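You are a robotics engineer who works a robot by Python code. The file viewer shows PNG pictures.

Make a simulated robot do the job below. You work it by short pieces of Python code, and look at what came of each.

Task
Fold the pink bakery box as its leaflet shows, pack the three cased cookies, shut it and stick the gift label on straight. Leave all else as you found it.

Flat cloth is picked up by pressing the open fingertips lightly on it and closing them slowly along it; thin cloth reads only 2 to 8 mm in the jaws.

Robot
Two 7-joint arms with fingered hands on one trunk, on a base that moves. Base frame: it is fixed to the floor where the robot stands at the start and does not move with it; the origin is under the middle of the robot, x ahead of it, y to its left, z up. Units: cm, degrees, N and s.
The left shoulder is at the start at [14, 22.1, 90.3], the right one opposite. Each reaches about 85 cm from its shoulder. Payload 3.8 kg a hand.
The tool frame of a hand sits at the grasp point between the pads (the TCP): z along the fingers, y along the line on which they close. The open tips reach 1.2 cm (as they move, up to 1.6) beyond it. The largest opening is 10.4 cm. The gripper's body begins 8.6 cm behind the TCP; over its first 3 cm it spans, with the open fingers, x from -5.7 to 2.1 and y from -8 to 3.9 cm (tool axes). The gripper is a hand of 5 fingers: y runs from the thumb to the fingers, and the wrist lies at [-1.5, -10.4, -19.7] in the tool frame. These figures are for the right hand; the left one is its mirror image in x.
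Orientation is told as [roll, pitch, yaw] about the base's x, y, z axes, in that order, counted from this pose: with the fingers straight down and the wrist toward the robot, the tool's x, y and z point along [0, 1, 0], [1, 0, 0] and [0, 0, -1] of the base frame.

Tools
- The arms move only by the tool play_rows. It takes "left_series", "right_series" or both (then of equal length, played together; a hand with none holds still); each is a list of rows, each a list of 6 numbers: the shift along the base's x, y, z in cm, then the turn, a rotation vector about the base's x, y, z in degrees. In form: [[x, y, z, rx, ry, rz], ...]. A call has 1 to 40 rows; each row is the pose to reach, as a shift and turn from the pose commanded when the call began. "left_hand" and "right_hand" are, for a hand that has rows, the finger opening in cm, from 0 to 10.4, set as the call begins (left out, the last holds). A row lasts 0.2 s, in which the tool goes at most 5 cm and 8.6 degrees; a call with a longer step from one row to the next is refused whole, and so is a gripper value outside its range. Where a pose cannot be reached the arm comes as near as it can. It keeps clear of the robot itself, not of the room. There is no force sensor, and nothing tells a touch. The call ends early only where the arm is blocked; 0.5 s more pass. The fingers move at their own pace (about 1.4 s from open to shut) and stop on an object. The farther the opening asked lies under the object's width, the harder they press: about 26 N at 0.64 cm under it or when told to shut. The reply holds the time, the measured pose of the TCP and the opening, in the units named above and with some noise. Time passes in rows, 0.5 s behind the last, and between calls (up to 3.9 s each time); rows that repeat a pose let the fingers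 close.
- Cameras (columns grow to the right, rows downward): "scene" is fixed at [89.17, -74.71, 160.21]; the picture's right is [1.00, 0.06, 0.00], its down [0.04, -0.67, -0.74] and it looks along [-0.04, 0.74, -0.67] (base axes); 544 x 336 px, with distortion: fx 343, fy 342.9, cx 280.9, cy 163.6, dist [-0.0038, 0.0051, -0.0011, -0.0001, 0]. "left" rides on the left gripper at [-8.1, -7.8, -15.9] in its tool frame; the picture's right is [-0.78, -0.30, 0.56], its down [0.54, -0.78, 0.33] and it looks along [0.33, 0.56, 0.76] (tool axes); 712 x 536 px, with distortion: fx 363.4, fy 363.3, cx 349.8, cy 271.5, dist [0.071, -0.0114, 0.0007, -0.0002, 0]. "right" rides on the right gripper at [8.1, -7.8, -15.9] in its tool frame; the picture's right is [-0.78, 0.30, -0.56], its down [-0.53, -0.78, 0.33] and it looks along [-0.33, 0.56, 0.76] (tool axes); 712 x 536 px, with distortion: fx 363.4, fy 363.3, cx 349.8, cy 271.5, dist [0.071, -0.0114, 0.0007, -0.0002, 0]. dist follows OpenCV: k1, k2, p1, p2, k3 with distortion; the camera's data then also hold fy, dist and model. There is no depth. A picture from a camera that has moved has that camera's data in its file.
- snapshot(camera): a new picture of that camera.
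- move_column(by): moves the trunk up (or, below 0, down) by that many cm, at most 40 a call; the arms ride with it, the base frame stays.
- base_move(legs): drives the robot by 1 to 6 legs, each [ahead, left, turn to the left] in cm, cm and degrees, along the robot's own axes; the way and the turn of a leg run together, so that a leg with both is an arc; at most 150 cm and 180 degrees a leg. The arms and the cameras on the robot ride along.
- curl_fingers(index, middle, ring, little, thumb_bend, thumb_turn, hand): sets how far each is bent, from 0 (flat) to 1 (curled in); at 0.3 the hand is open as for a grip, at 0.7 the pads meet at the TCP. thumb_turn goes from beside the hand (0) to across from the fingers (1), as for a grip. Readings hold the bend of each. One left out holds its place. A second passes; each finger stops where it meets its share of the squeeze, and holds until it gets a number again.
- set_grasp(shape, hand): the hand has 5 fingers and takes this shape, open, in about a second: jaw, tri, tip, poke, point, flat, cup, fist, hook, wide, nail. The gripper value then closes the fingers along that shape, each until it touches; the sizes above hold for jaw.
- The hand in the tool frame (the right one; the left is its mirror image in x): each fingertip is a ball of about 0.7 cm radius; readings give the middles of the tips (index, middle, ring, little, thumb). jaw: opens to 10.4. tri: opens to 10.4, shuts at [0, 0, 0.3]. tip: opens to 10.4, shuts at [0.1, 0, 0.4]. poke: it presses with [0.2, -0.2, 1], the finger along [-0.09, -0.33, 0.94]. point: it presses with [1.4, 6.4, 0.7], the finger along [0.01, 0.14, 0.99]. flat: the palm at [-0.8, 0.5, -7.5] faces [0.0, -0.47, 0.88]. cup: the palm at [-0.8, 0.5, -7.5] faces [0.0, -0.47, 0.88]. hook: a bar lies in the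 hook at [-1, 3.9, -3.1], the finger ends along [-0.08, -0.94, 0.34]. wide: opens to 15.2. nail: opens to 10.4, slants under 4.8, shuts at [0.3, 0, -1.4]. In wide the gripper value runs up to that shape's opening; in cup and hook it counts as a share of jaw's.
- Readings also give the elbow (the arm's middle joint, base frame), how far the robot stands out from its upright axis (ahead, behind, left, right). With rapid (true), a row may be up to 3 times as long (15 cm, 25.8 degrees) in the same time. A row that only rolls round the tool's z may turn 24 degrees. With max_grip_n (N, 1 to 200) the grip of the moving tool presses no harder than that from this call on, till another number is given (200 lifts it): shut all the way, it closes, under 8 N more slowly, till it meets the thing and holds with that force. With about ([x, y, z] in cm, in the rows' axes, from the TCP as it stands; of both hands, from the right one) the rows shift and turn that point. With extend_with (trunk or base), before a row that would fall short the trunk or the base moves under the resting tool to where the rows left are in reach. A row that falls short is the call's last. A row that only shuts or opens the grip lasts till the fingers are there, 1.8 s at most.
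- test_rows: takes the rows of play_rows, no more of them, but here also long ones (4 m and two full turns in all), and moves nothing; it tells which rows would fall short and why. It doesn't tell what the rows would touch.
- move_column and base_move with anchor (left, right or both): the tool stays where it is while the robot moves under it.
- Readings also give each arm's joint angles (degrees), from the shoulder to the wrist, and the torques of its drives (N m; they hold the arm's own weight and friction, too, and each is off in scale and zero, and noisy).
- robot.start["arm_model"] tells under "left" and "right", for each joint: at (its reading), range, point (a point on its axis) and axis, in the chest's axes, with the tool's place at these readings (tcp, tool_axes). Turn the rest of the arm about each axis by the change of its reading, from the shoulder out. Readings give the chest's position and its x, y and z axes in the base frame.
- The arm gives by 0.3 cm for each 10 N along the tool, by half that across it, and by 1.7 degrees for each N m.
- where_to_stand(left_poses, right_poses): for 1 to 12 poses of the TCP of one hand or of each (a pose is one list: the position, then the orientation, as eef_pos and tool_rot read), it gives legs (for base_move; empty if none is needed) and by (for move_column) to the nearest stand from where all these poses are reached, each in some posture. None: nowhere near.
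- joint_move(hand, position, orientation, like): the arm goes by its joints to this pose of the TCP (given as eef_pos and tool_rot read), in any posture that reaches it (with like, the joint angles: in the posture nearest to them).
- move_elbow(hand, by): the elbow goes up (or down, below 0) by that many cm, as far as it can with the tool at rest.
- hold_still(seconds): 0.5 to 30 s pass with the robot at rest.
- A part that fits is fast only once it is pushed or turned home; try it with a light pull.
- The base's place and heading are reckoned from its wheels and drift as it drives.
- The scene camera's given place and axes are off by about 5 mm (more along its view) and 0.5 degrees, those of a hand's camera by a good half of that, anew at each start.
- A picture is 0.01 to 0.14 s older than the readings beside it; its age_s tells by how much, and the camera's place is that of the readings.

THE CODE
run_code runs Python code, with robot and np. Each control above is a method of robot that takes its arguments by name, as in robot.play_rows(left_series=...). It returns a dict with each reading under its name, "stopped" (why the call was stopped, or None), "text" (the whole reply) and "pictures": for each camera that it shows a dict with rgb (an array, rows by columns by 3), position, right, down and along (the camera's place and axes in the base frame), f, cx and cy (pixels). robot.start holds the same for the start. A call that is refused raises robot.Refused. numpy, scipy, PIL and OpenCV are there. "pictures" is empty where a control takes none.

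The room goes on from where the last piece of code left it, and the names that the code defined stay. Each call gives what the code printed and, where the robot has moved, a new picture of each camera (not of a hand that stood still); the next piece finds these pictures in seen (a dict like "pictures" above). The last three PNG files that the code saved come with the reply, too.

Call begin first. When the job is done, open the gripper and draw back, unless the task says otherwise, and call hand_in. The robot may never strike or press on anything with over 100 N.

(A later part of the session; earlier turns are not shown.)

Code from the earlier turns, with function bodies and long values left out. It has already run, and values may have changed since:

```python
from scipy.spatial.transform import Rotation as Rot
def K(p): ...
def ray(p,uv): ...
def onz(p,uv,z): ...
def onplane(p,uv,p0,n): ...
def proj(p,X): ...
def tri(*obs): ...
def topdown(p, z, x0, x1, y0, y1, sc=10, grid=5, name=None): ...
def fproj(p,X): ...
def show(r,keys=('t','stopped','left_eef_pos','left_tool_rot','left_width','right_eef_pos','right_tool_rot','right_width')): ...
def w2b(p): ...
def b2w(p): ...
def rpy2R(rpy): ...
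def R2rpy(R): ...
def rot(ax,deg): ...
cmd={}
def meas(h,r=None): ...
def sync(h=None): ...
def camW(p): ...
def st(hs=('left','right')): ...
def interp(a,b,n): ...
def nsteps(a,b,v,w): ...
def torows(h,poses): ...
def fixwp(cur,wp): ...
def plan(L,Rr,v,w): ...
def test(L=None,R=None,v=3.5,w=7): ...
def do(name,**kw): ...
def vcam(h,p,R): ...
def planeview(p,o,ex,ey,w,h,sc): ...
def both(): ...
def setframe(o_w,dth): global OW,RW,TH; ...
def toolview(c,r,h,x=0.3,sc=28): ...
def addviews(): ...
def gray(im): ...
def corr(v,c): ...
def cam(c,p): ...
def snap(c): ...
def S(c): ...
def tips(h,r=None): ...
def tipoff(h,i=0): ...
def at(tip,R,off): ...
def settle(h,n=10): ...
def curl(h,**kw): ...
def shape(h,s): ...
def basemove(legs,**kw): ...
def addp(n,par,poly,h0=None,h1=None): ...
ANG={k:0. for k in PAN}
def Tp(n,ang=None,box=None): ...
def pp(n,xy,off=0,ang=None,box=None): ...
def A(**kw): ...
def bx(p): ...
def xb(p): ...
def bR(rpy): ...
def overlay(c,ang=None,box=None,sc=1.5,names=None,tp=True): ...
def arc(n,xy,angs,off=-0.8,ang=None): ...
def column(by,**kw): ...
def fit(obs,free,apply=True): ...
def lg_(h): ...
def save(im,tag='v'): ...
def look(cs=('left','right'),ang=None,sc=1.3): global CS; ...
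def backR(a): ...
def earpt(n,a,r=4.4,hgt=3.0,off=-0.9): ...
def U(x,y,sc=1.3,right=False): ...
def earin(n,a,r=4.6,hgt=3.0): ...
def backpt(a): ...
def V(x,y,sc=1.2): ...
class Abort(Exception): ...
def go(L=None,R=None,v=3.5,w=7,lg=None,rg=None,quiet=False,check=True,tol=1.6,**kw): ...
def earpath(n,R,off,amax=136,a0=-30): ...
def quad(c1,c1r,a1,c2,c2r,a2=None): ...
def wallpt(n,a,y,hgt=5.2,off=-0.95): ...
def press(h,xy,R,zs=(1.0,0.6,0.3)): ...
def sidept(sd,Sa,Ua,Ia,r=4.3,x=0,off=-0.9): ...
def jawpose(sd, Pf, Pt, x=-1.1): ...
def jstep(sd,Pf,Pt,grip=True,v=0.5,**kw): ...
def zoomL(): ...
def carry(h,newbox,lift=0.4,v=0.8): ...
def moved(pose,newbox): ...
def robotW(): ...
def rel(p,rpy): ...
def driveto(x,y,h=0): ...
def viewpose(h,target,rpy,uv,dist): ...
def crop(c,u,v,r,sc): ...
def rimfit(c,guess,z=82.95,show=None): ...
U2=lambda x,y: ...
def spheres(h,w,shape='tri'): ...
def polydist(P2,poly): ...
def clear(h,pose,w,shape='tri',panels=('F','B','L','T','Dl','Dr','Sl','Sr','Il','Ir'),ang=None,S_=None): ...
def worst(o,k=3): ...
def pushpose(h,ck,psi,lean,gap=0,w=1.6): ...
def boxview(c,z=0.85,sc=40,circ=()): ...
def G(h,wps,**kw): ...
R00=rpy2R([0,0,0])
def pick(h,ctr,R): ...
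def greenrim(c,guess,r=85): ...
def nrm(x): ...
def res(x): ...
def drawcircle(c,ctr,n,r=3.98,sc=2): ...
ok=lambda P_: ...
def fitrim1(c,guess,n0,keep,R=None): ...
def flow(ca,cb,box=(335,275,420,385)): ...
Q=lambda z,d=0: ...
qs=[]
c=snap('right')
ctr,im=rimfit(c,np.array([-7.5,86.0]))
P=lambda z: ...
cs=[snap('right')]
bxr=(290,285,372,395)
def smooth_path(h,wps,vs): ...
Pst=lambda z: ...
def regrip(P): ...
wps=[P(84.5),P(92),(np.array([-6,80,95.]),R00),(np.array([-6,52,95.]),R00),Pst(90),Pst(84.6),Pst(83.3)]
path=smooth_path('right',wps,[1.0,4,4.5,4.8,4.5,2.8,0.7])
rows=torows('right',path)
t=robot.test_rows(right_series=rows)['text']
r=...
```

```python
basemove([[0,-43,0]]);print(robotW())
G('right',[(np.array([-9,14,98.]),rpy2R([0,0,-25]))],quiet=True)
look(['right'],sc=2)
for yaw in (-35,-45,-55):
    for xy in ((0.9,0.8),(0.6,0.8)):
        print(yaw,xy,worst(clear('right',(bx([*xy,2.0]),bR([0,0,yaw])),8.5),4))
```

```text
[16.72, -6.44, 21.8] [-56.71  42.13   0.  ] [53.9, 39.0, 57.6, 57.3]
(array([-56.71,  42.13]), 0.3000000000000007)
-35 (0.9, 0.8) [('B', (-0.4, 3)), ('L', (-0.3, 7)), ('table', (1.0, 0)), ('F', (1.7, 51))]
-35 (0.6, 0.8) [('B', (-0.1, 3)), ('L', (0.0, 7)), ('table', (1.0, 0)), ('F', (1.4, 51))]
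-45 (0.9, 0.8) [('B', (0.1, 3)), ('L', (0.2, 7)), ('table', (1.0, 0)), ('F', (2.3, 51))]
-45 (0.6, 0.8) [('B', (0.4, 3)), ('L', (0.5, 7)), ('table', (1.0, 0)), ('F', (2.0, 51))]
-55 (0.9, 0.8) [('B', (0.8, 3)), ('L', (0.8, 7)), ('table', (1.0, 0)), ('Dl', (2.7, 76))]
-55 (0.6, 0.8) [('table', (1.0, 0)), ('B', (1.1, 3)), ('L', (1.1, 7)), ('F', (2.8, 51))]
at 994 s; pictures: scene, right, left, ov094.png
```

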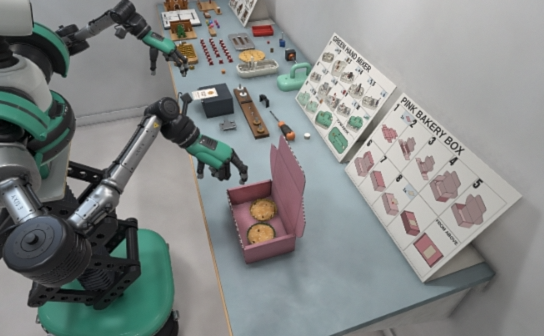

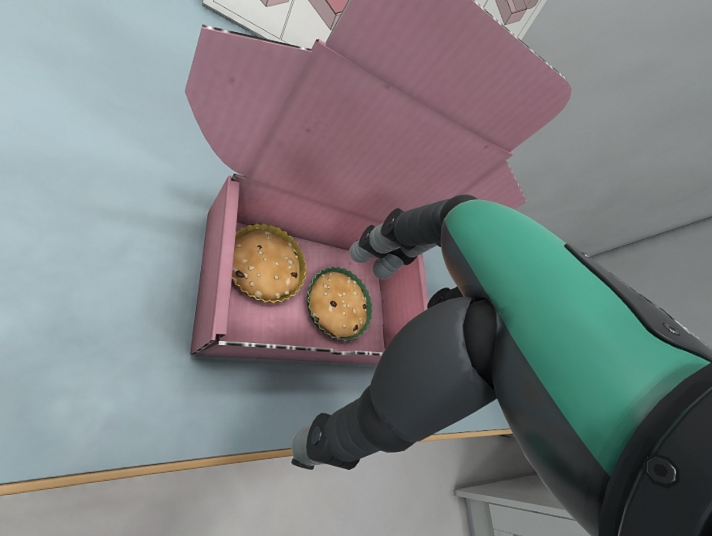

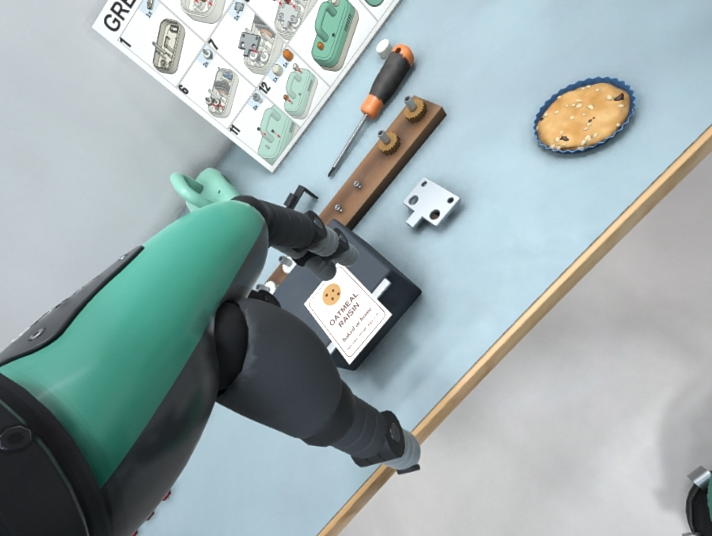

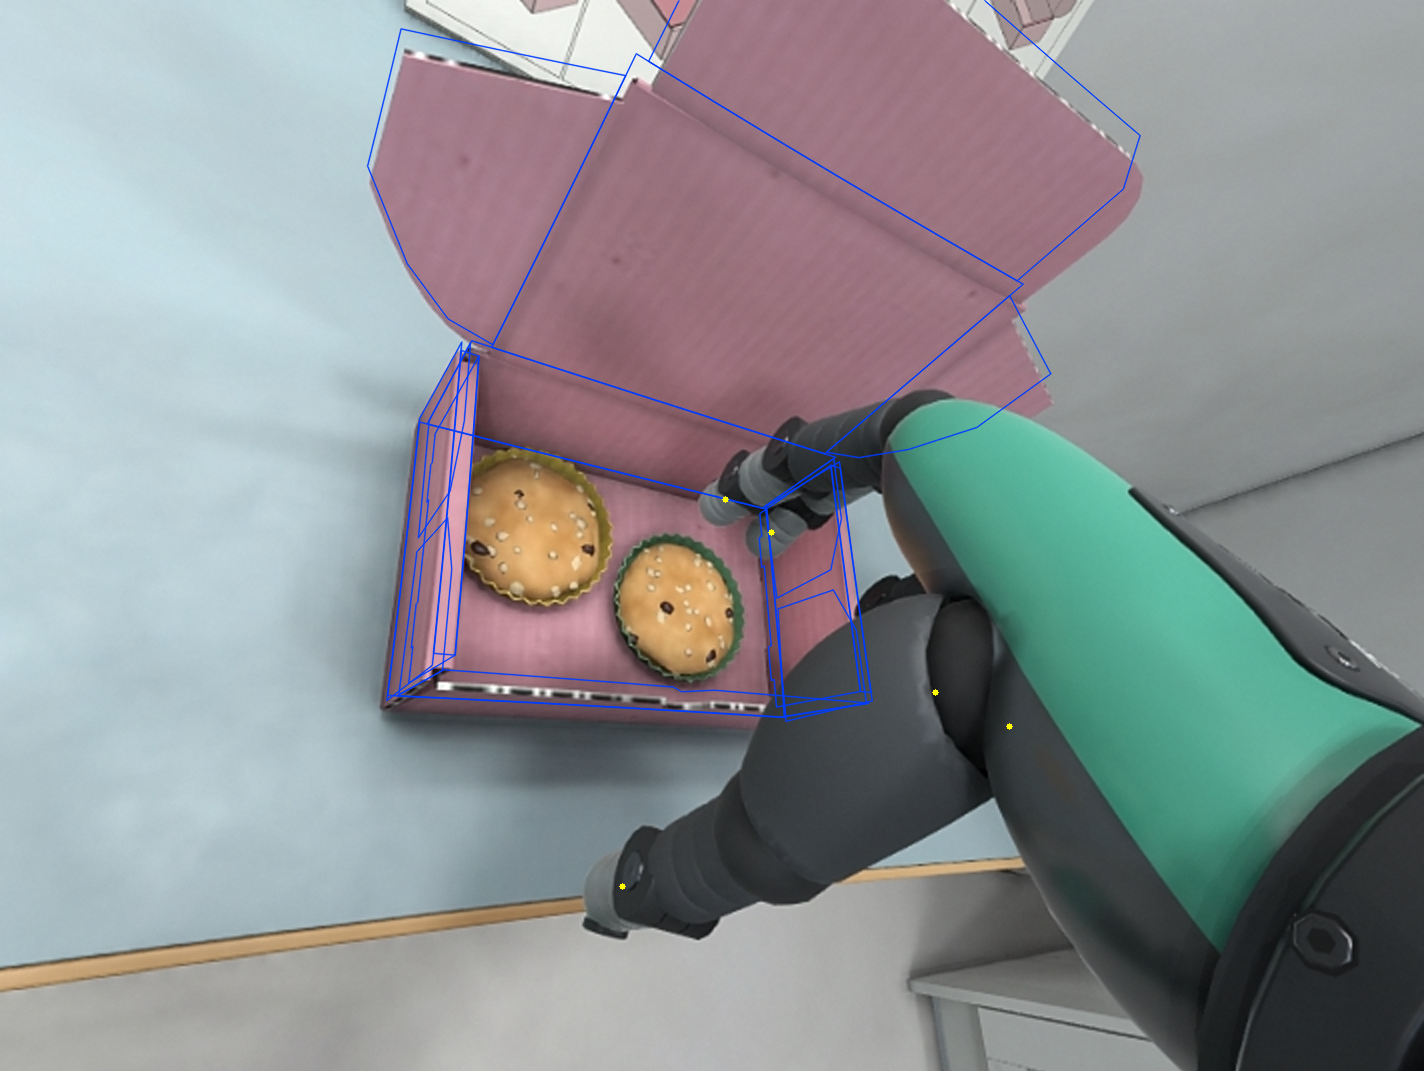

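```python
c=CS['right']
fit([(c,'Sl',(6.5,16.7),U2(457,352)),(c,'base',(-6.4,10.3),U2(381,709)),(c,'F',(-12.85,9.9),U2(438,686)),(c,'F',(-12.85,-9.0),U2(868,716)),(c,'L',(25.25,-9.1),U2(1026,305)),(c,'L',(25.25,9.1),U2(635,78))][:3]+[(c,'L',(25.25,-9.1),U2(1026,305)),(c,'L',(25.25,9.1),U2(635,78))],['x','y','th','L'])
qs=[]
for g in ((2.55,4.9),(-0.4,-3.3)):
    q,im=rimfit(c,bx([*g,0]),z=83.18);qs.append(q);print(xb([*q,83]))
save(boxview(c,0.85,circ=[xb([*q,83]) for q in qs]))
mid=(qs[0]+qs[1])/2+[-0.3,0];print(mid,xb([*mid,83]))
Rk=rpy2R([0,0,-20])
G('right',[(np.array([-9,37,96.]),Rk)],quiet=True)
ctr,im=rimfit(snap('right'),np.array([-6.5,42]));print(ctr);save(im)
Rp=bR([0,0,-52]);Q=lambda z,d=0:(np.array([mid[0]+d,mid[1],z]),Rp)
P=lambda z:(np.array([ctr[0],ctr[1],z]),Rk)
print(worst(clear('right',Q(92),7.5),4),worst(clear('right',Q(84.3),8.3),4))
test(R=[P(88),P(83.2),P(93),Q(93,-1.5),Q(84.3)]);
```

```text
{'x': -1.5, 'y': 8.1, 'th': -1.0, 'L': -3.1} res [ 1.  0. -0.  1. -0. -1.  1. -1. -1.  0.]
[2.55 4.67 0.67]
[-0.46 -3.43  0.67]
[-0.78  8.67] [0.74 0.61 0.67]
[-6.13 41.6 ]
[('L', (1.6, 3)), ('B', (2.9, 0)), ('T', (3.5, 11)), ('F', (4.5, 48))] [('B', (0.7, 3)), ('L', (0.8, 7)), ('table', (1.0, 0)), ('F', (2.7, 51))]
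every row is in reach
right fingertips at the last pose, as now bent (base frame): [[86.0, -19.1, 83.9], [85.1, -20.7, 83.9], [79.2, -18.8, 89.8], [78.4, -19.8, 90.5], [76.4, -14.3, 84.0]]
at 996 s; pictures: scene, right, v095.png, v096.png
```

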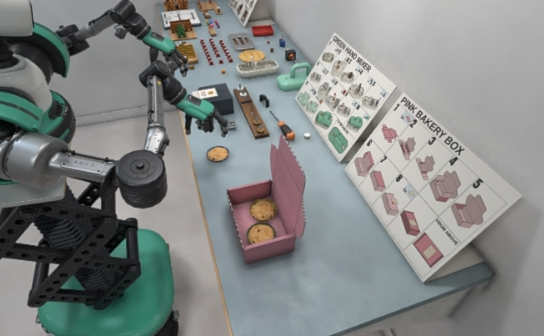

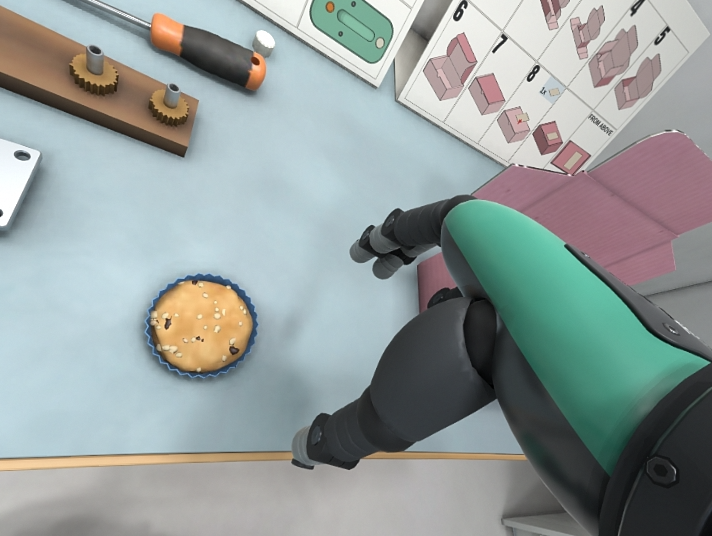

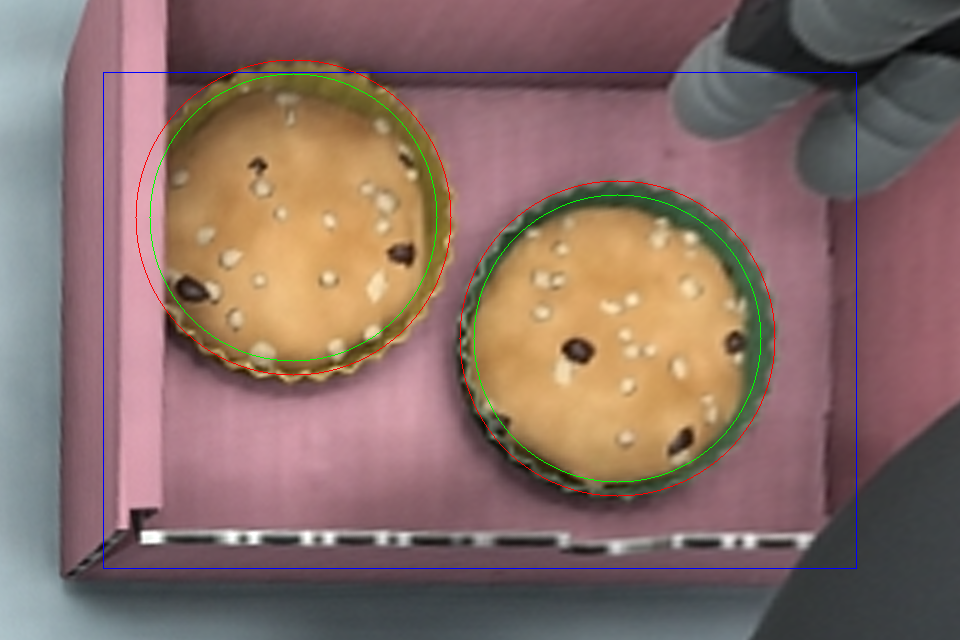

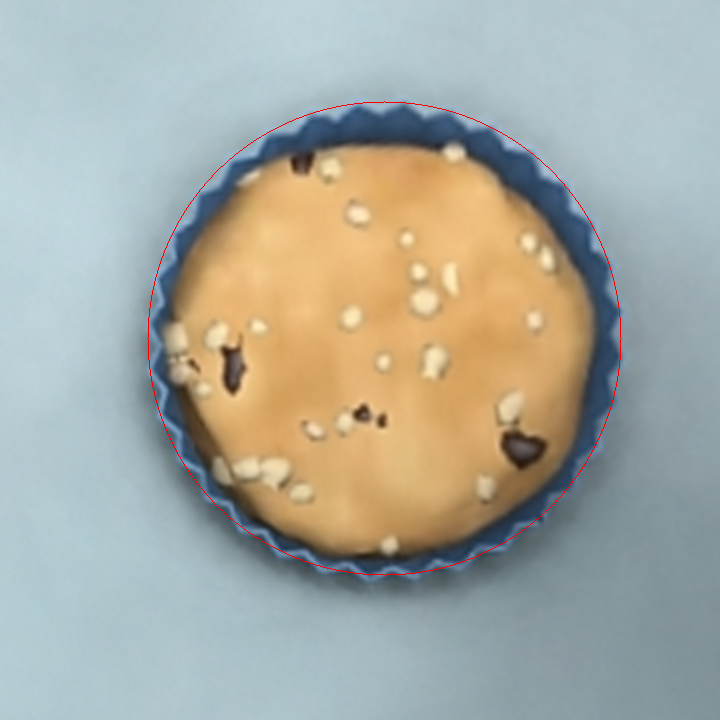

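```python
ctr=ctr+[-0.05,0]
G('right',[P(88)],quiet=True);G('right',[P(84)],v=1.2,quiet=True)
r=regrip(P)
wps=[P(84.5),P(91),(np.array([-5,33,93.]),rpy2R([0,0,-28])),Q(93,-1.8),Q(90.5,-0.2),Q(85.5),Q(84.7)]
path=smooth_path('right',wps,[1.0,3.5,4.2,4.2,1.6,1.8,0.45]);print(len(path))
rows=torows('right',path);t=robot.test_rows(right_series=rows)['text'];print(t[:80])
if 'every row' in t and 7.0<r['right_width']<7.7:
    t0=r['t'];r=do('play_rows',right_series=rows);cmd['right']=path[-1];print(r['t']-t0,r['right_width'],meas('right')[0],r['right_joint torques'])
    for z in (84.45,84.25,84.05):
        r=G('right',[Q(z)],v=0.3,quiet=True,check=False);m=meas('right')[0];print(z,m,r['right_joint torques'],r['right_width'])
        if m[2]-z>0.17: break
    save(snap('right')['rgb'])
    G('right',[cmd['right']],g=8.3,quiet=True,check=False);do('hold_still',seconds=0.8)
    save(snap('right')['rgb'])
    G('right',[Q(87,-0.1)],v=0.8)
```

```text
7.28 [[0.87, 4.4, 0.45], [-0.94, 4.47, 0.32], [-2.6, -0.61, -6.07], [-3.68, -0.68, -6.63], [-0.02, -4.47, 0.29]] [-6.26 41.41 83.2 ]
20
every row is in reach
right fingertips at the last pose, as now bent (base frame
4.400000000000091 7.11 [-0.94  8.39 84.78] [13.2, 2.99, 7.63, 1.6, -0.78, -0.14, 0.02]
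84.45 [-0.75  8.43 84.57] [11.96, 2.58, 6.85, 1.36, -0.59, 0.03, 0.06] 7.12
84.25 [-0.73  8.44 84.53] [10.6, 2.25, 5.68, 1.07, -0.19, 0.16, 0.04] 7.11
right p [-0.8   8.6  87.09] rpy [  0.    0.  -52.9] w 8.26 | dev [ 0.08 -0.08  0.09] [0.  0.  0.1] q [ 72  58 -73 100  39 -91  94]
t 1011.3 stopped None
at 1011 s; pictures: scene, right, v097.png, v098.png
```

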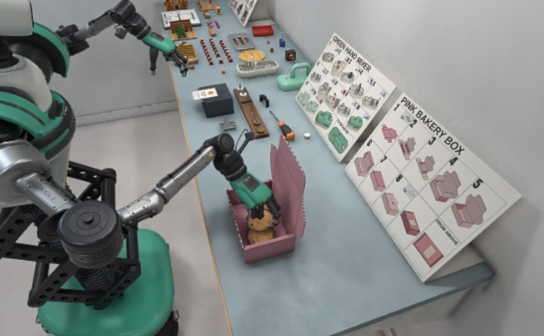

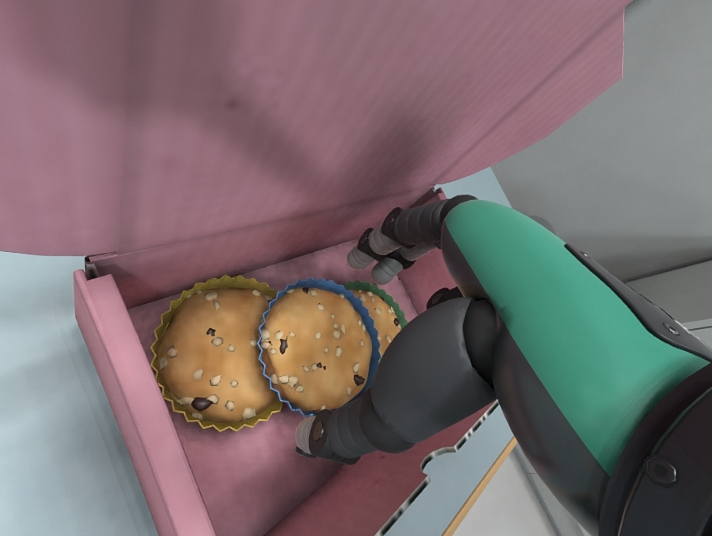

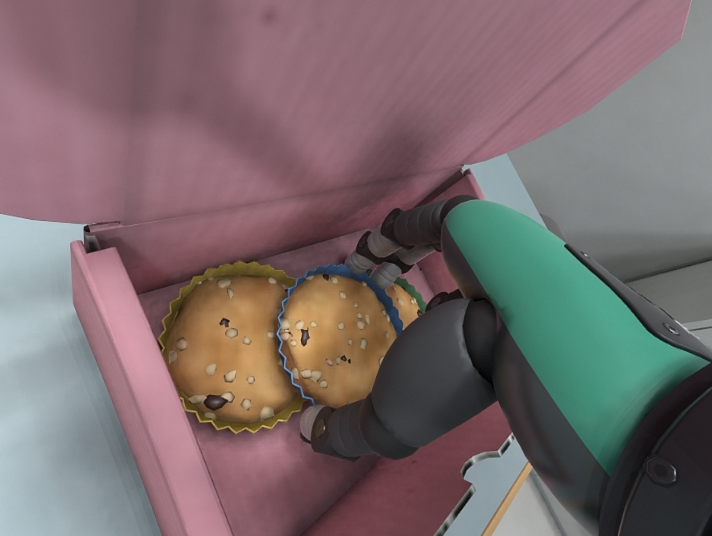

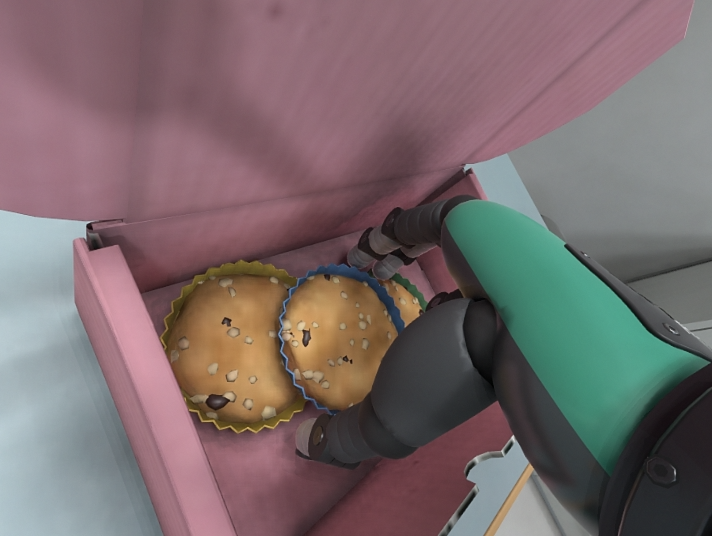

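```python
G('right',[Q(92,-0.3),Q(96,-4)],v=1.8,quiet=True)
G('right',[rel([44,-24,99],[0,0,0])],quiet=True)
G('left',[rel([44,24,100],[0,0,-20])],quiet=True)
basemove([[2,-34,0]]);print(robotW())
for h in ('left','right'): print([j['range'] for j in robot.start['arm_model'][h]['joints']] if 'joints' in robot.start['arm_model'][h] else robot.start['arm_model'][h])
G('right',[(np.array([-10,-10,99.]),rpy2R([0,0,25]))],quiet=True)
G('left',[(np.array([-10,27,99.]),rpy2R([0,0,-25]))],quiet=True)
look()
```

```text
[31.33, -36.71, 21.9] [-54.21   8.61   0.  ] [51.7, 38.4, 56.8, 57.4]
(array([-54.21,   8.61]), 0.3999999999999986)
{'at': [153.76, 56.01, -63.12, 106.93, 97.69, -115.17, 52.59], 'range': [[-66.0, 170.0], [-23.0, 147.0], [-147.0, 147.0], [2.0, 144.0], [-164.0, 164.0], [-115.0, 115.0], [-172.0, 172.0]], 'point': [[3.96, 15.21, 0.01], [3.96, 22.11, 0.01], [6.12, 29.37, 4.41], [10.93, 44.85, 17.21], [10.02, 39.22, 26.51], [6.73, 23.2, 41.67], [11.7, 23.2, 39.31]], 'axis': [[0.0, -1.0, 0.0], [-0.8971, 0.0, 0.4418], [-0.247, -0.8291, -0.5015], [0.9658, -0.2527, -0.0578], [0.1474, 0.7185, -0.6797], [-0.3407, -0.6083, -0.7169], [-0.9031, -0.0003, 0.4295]], 'slides': [False, False, False, False, False, False, False], 'tcp': [25.12, 21.7, 29.02], 'tool_axes': [[-0.0007, 1.0, -0.0008], [0.8865, 0.001, 0.4628], [0.4628, -0.0003, -0.8865]]}
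{'at': [153.76, 48.08, -62.89, 109.08, 98.69, -115.17, 62.83], 'range': [[-66.0, 170.0], [-23.0, 147.0], [-147.0, 147.0], [2.0, 144.0], [-164.0, 164.0], [-115.0, 115.0], [-172.0, 172.0]], 'point': [[3.96, -15.21, 0.01], [3.96, -22.11, 0.01], [6.54, -28.63, 5.26], [12.23, -42.08, 19.87], [10.78, -35.14, 28.15], [6.18, -17.18, 40.55], [11.14, -17.18, 38.19]], 'axis': [[0.0, -1.0, 0.0], [0.8971, 0.0, -0.4418], [0.2951, -0.7441, 0.5994], [-0.9484, -0.3045, 0.089], [-0.2063, 0.8052, 0.5559], [0.3815, -0.457, 0.8035], [0.9033, -0.0004, -0.4291]], 'slides': [False, False, False, False, False, False, False], 'tcp': [24.57, -15.68, 27.9], 'tool_axes': [[0.0005, 1.0, 0.0002], [0.8863, -0.0006, 0.4631], [0.4631, -0.0001, -0.8863]]}
at 1022 s; pictures: scene, right, left, ov099.png
```

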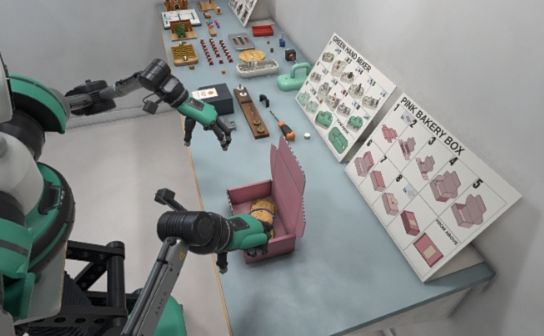

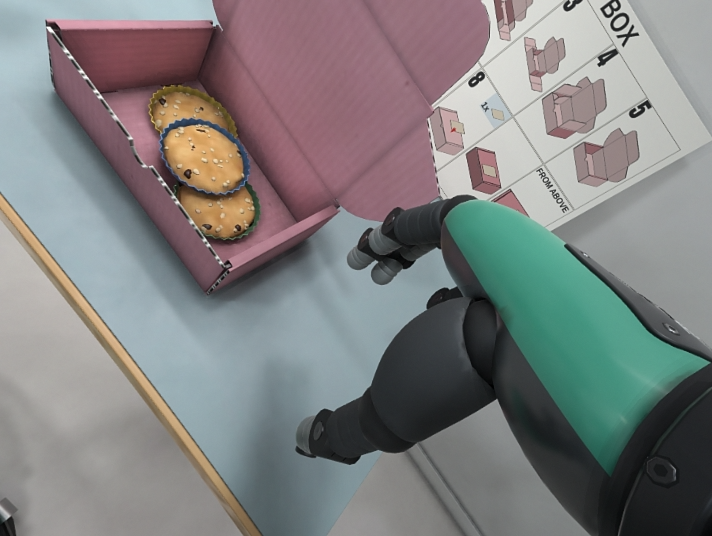

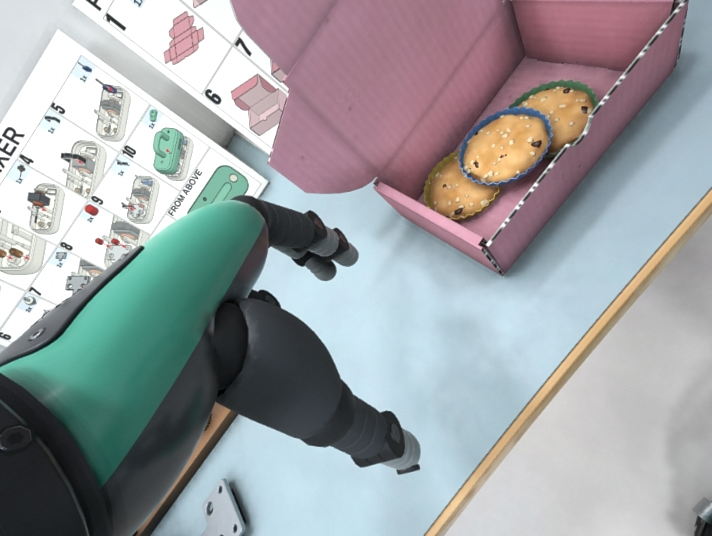

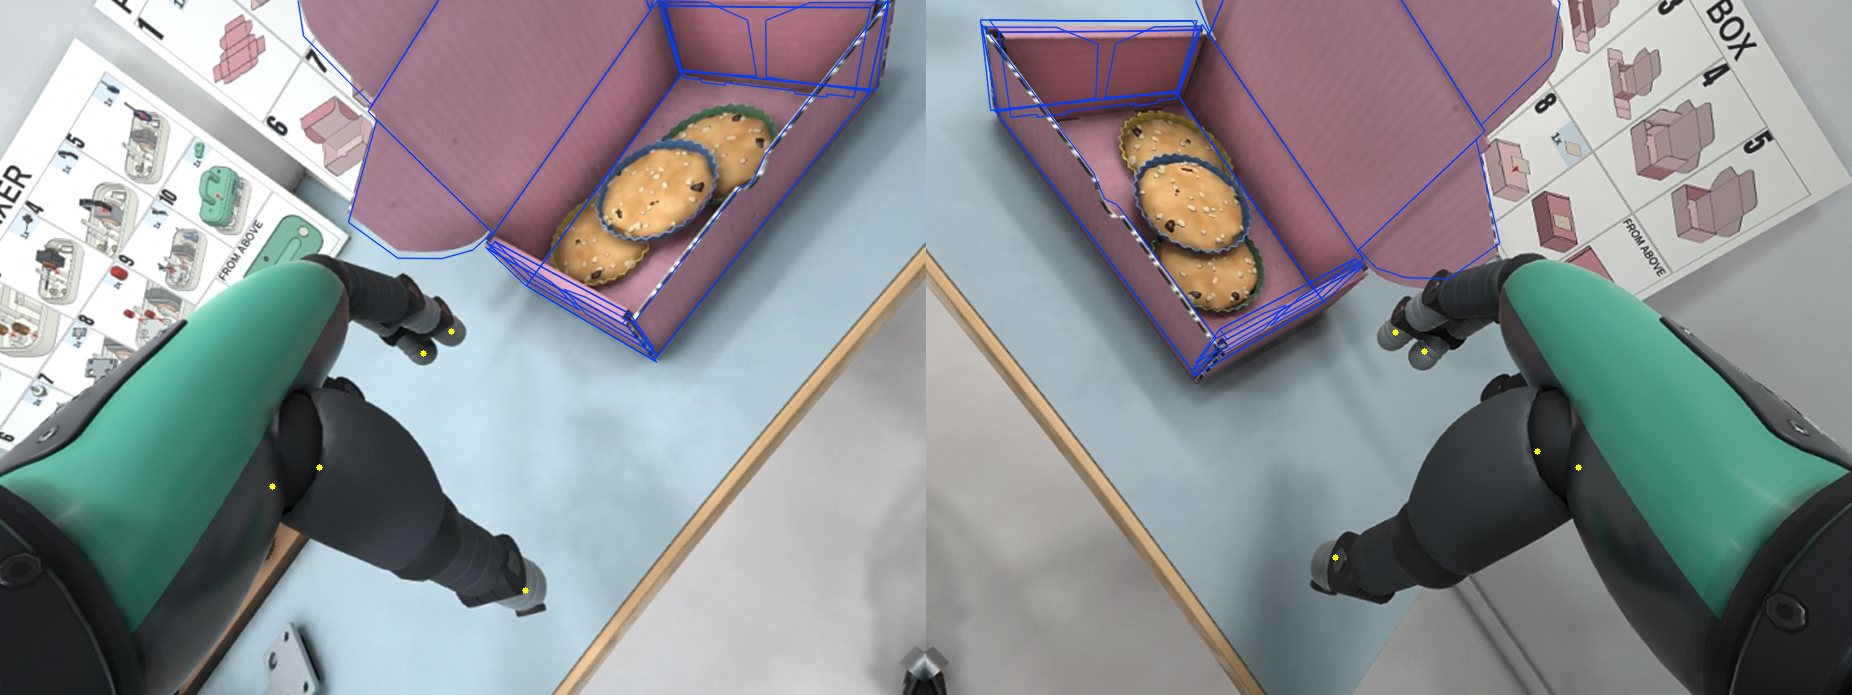

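```python
cl,cr=CS['left'],CS['right']
u=lambda x,y:(x,y)
fit([(cl,'base',(-6.4,10.3),(503,275)),(cl,'Sl',(6.5,16.7),(373,183)),(cl,'Sl',(-6.5,16.7),(479,245)),(cl,'Dl',(22.6,14.75),(268,164)),(cl,'base',(-6.4,-10.3),(679,64)),
     (cr,'base',(-6.4,-10.3),(211,294)),(cr,'Sr',(6.5,-16.7),(341,208)),(cr,'Sl',(-6.5,16.7),(47,21)),(cr,'Sl',(6.5,16.7),(214,20)),(cr,'L',(25.25,-9.1),(434,105)),(cr,'Dr',(22.6,-14.75),(440,194))],['x','y','th','L','Dl','Dr'])
def flapframe(sd,th,ang=None):
    n='D'+sd;a=dict(ANG);a.update(ang or {});a[n]=th
    return n,a
def flappose(sd,th,thh,s=8.0,d=4.2,w=0.0,ang=None,finger=False,tilt=0):
    g=1 if sd=='l' else -1
    n,a=flapframe(sd,th,ang)
    R=bR([0,0,0]);R=Rot.from_rotvec(np.radians(tilt)*(R@np.array([1,0,0.]))).as_matrix()@R
    R=rot('z',g*thh)@R
    if not finger:
        return (pp(n,(12.85+s,g*(9.1+d)),0,a)-R@np.array([0,0,0.36]),R)
    tip=pp(n,(12.85+s,g*(9.1+d)),-0.8,a)
    return (tip-R@np.array([-0.9*g,w/2+0.7,0.4]),R)
for th,thh in ((0,0),(30,30),(55,55)):
    ps=flappose('l',th,thh);print(th,xb(ps[0]),worst(clear('left',ps,0.2,ang=A(Dl=th)),4))
for th,thh in ((55,55),(90,70),(125,85)):
    ps=flappose('l',th,thh,d=4.2,w=2.2,finger=True);print(th,xb(ps[0]),worst(clear('left',ps,2.2,ang=A(Dl=th)),4))
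p0=flappose('l',0,0)
test(L=[(p0[0]+[-3,5,6],p0[1]),p0,flappose('l',30,30),flappose('l',55,55),flappose('l',90,70,w=2.2,finger=True),flappose('l',125,85,w=2.2,finger=True)])
hold,_=jawpose('r',(8.9,3.2),(11.1,3.2),x=-0.8)
print(worst(clear('right',hold,4,'jaw'),6))
test(R=[(hold[0]+[0,0,9],hold[1]),hold]);
```

```text
{'x': -1.5, 'y': 7.7, 'th': -1.9, 'L': -4.2, 'Dl': -2.4, 'Dr': 12.7} res [-0. -2.  2.  1.  4.  1.  1. -1. -3.  0. -3. -2. -2. -1.  3. -1.  0.  1. -0.  1. -0. -1.]
0 [ 7.65 13.3  14.84] [('Dl', (-0.1, 48)), ('T', (2.5, 60)), ('L', (2.6, 0)), ('B', (7.7, 0))]
30 [ 5.56 12.74 15.1 ] [('Dl', (-0.1, 48)), ('L', (2.6, 0)), ('T', (3.2, 60)), ('B', (7.7, 0))]
55 [ 4.23 11.51 15.27] [('Dl', (-0.1, 48)), ('L', (2.6, 0)), ('T', (3.5, 61)), ('Sl', (7.6, 48))]
55 [ 2.92 11.21 15.25] [('Dl', (-0.0, 0)), ('L', (3.5, 0)), ('T', (4.1, 60)), ('Sl', (7.6, 48))]
90 [ 2.02  8.52 15.4 ] [('Dl', (0.0, 0)), ('L', (3.5, 1)), ('T', (4.1, 60)), ('Sl', (7.8, 12))]
125 [ 2.72  5.63 15.37] [('Dl', (0.0, 0)), ('L', (3.1, 0)), ('T', (3.3, 7)), ('Il', (8.0, 12))]
every row is in reach
left fingertips at the last pose, as now bent (base frame): [[80.9, -6.8, 97.3], [79.2, -7.2, 97.3], [79.2, -13.3, 103.2], [78.1, -13.8, 103.9], [82.8, -17.2, 97.4]]
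[('Sr', (1.4, 48)), ('Ir', (1.5, 0)), ('Dr', (1.9, 71)), ('B', (2.2, 39)), ('L', (2.2, 39)), ('table', (2.6, 0))]
every row is in reach
right fingertips at the last pose, as now bent (base frame): [[80.9, -23.6, 85.5], [82.6, -22.9, 85.6], [86.0, -27.7, 91.5], [87.0, -27.4, 92.1], [85.1, -32.6, 85.6]]
at 1022 s; pictures: scene
```

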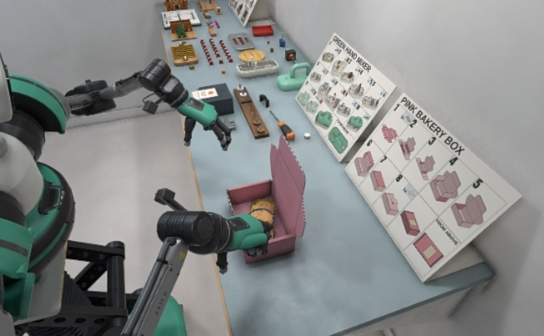

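```python
G('right',[(hold[0]+[-3,-2,10],hold[1]),(hold[0]+[0,0,7],hold[1])],g=4.0,quiet=True,max_grip_n=200)
G('left',[(p0[0]+[-2,6,8],p0[1]),(p0[0]+[0,0,6],p0[1])],g=4.0,quiet=True,max_grip_n=16)
c=snap('left');c2=snap('right')
save(np.hstack([overlay(c,None,sc=1.3),overlay(c2,None,sc=1.3)]))
```

```text
at 1027 s; pictures: scene, right, left, v100.png
```

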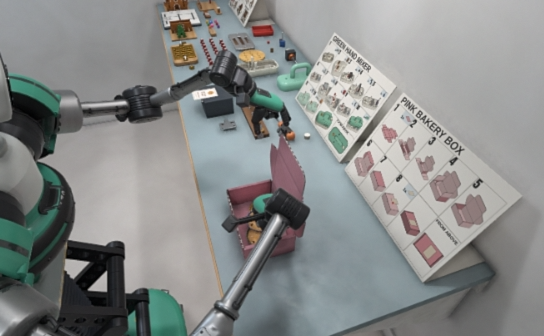

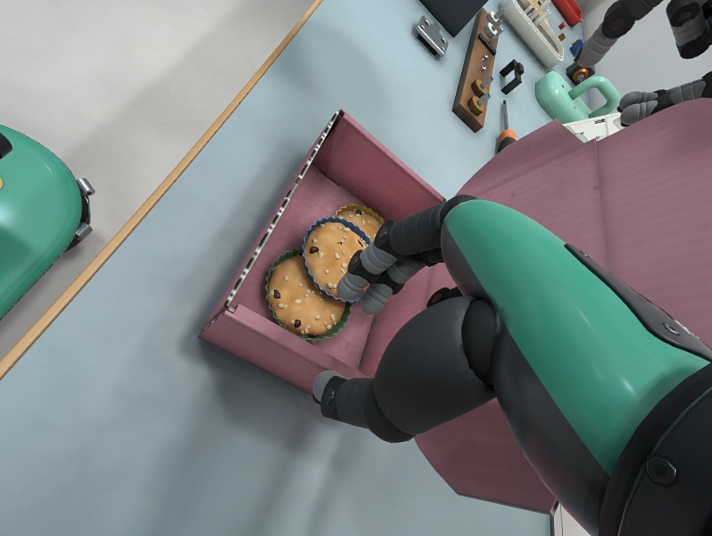

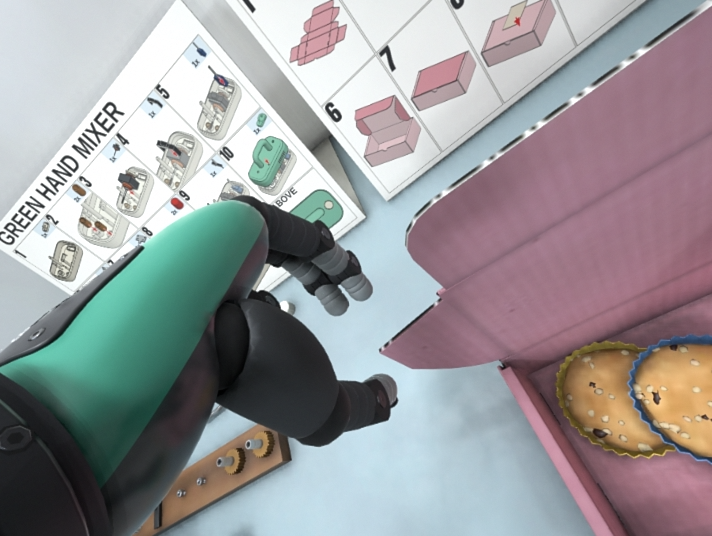

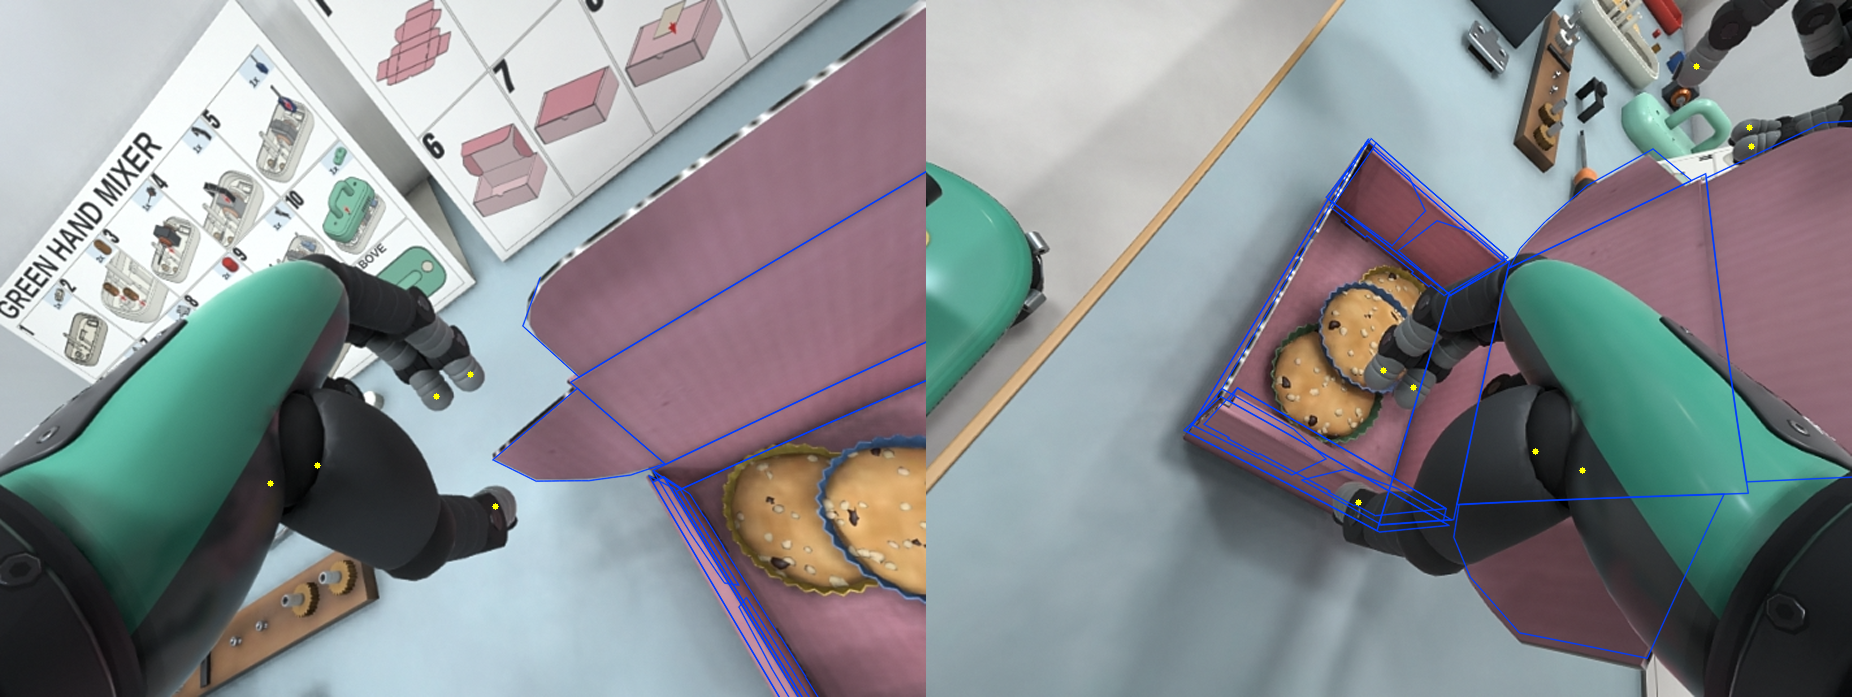

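```python
G('right',[hold],v=1.5,quiet=True)
G('right',[hold],g=0,quiet=True,max_grip_n=24)
p0=flappose('l',-2,0,d=4.0)
G('left',[p0],v=1.5,quiet=True)
G('left',[p0],g=0,quiet=True,max_grip_n=16)
r=do('hold_still',seconds=0.8);print(r['left_width'],r['right_width'],r['left_fingertips'])
save(np.hstack([overlay(snap('left'),None,sc=1.3),overlay(snap('right'),None,sc=1.3)]))
G('left',[flappose('l',t,t+3,d=4.0) for t in (10,20,30,40,50,55)],v=0.6,w=4)
ANG['Dl']=55
look()
```

```text
0.02 0.21 [[-0.77, 0.31, 0.36], [0.96, 0.48, 0.26], [2.37, -0.75, -6.32], [3.53, -0.62, -6.91], [0.14, -0.86, 0.28]]
left p [ 3.25 19.08 97.51] rpy [ 0.  -0.3 56.1] w 0.02 | dev [-0.06  0.17 -0.07] [ 0.2 -0.2 -0. ] q [  88   20  -75   85   43 -115  106]
t 1038.8 stopped None
at 1039 s; pictures: scene, right, left, v101.png, ov102.png
```

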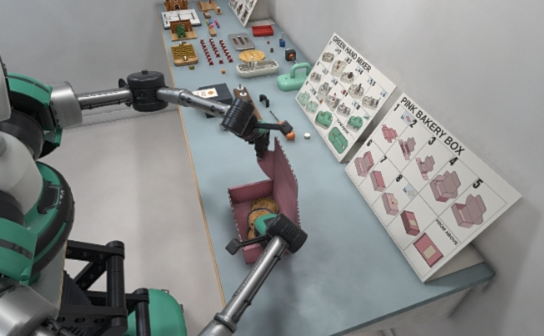

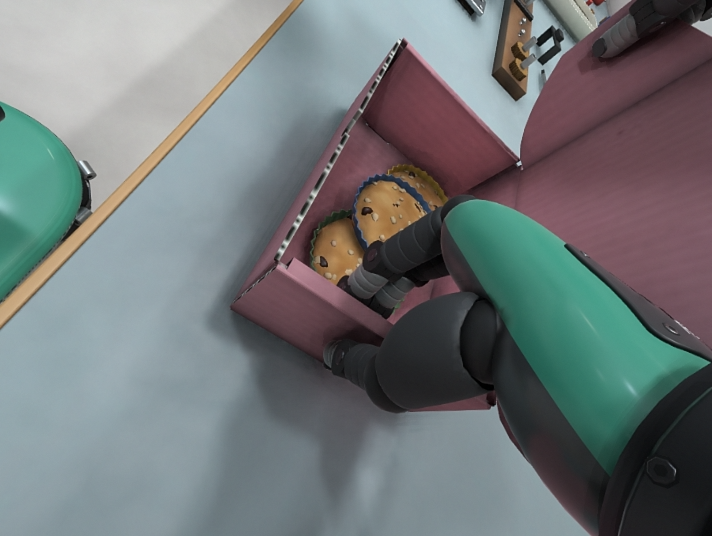

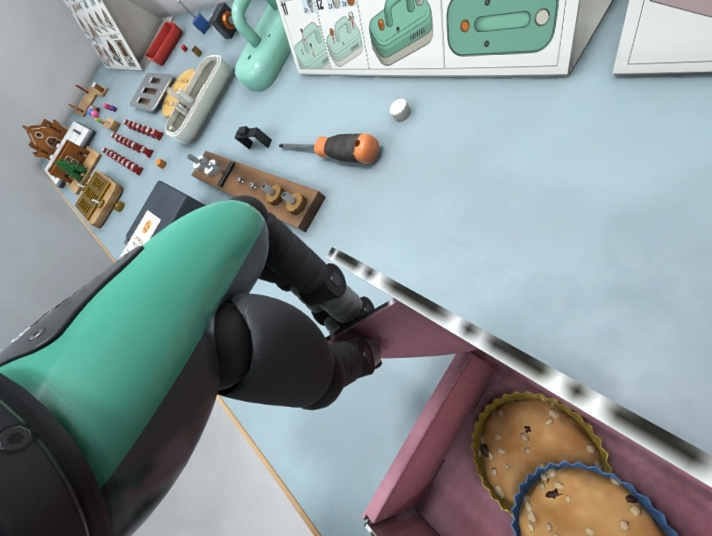

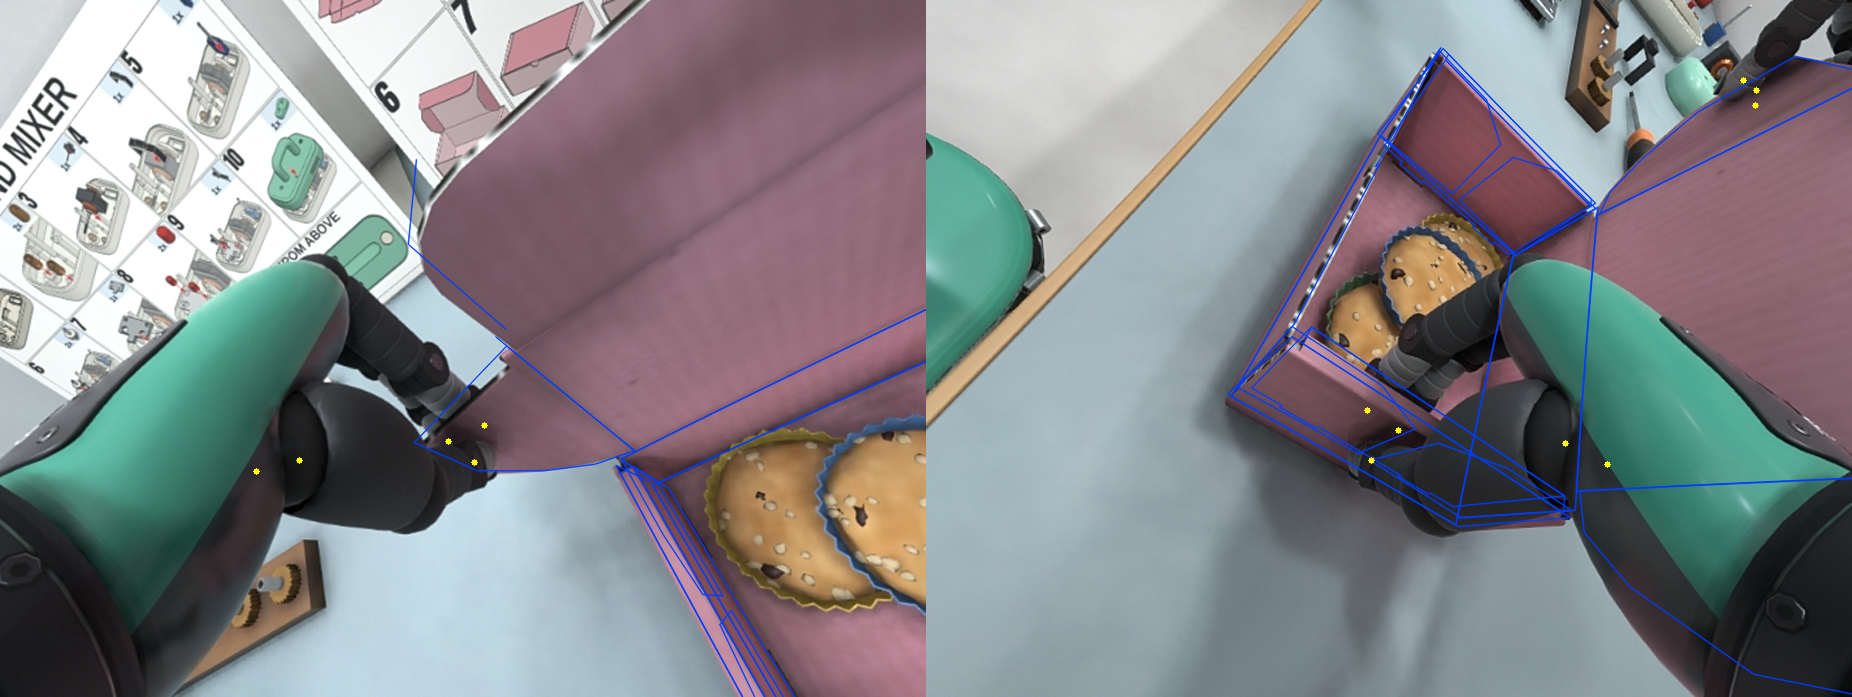

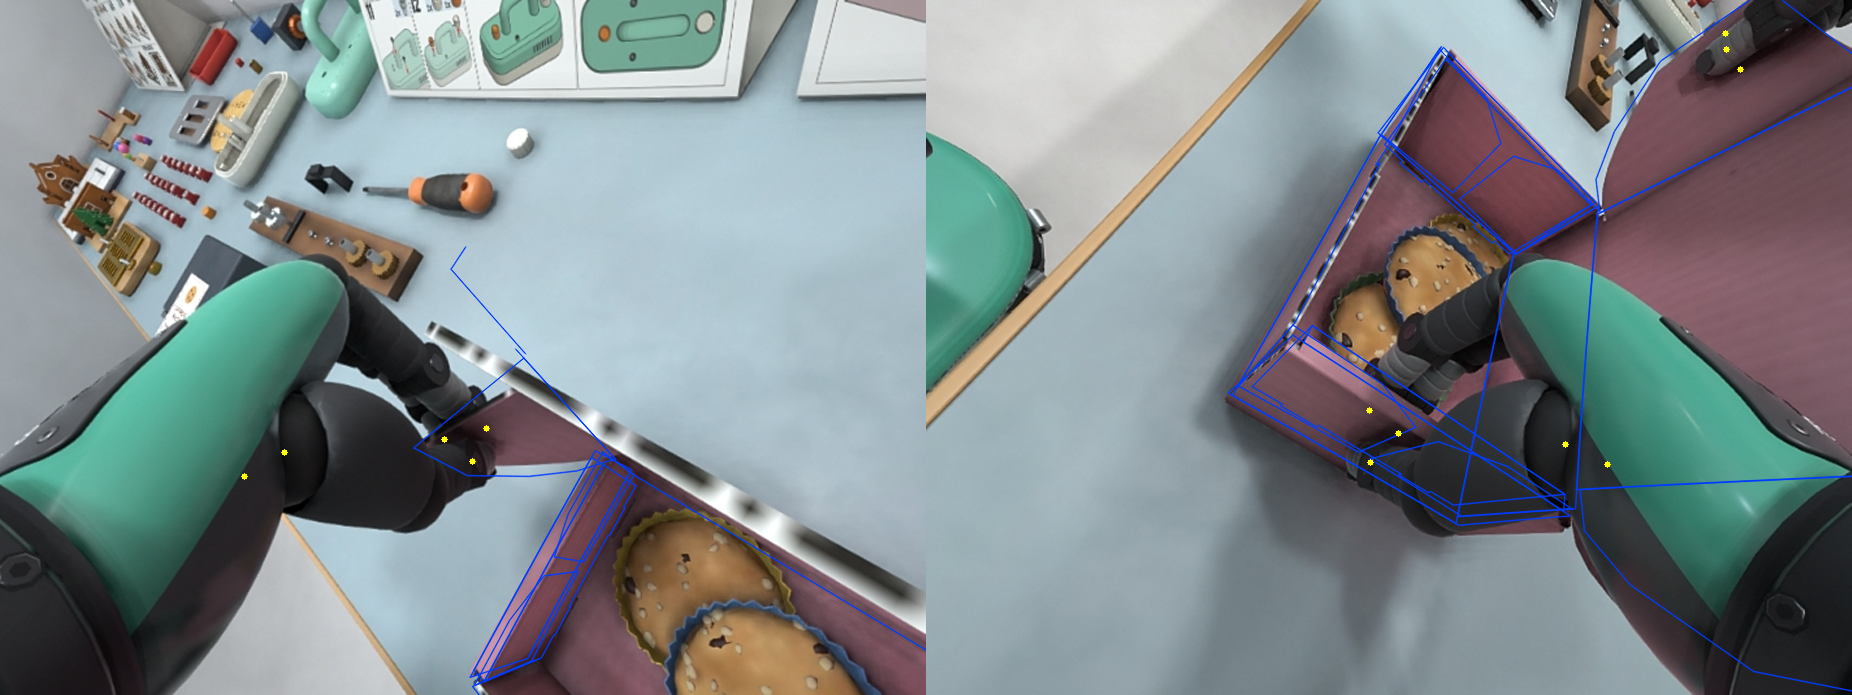

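```python
G('left',[flappose('l',65,64,d=4.0),flappose('l',75,70,d=4.0)],v=0.6,w=4,quiet=True)
G('left',[flappose('l',78,70,d=3.7,w=2.0,finger=True)],g=2.0,v=0.6,w=4,quiet=True)
G('left',[flappose('l',t,70+(t-78)*0.3,d=4.0,w=2.0,finger=True) for t in (90,100,110,120)],v=0.6,w=4)
ANG['Dl']=120
look()
```

```text
left p [ 1.35 13.86 97.66] rpy [ 0.  0. 81.] w 2.02 | dev [-0.1   0.06 -0.03] [0.  0.  0.3] q [ 104    6  -96   67   73 -116  136]
t 1043.8 stopped None
at 1044 s; pictures: scene, left, ov103.png
```

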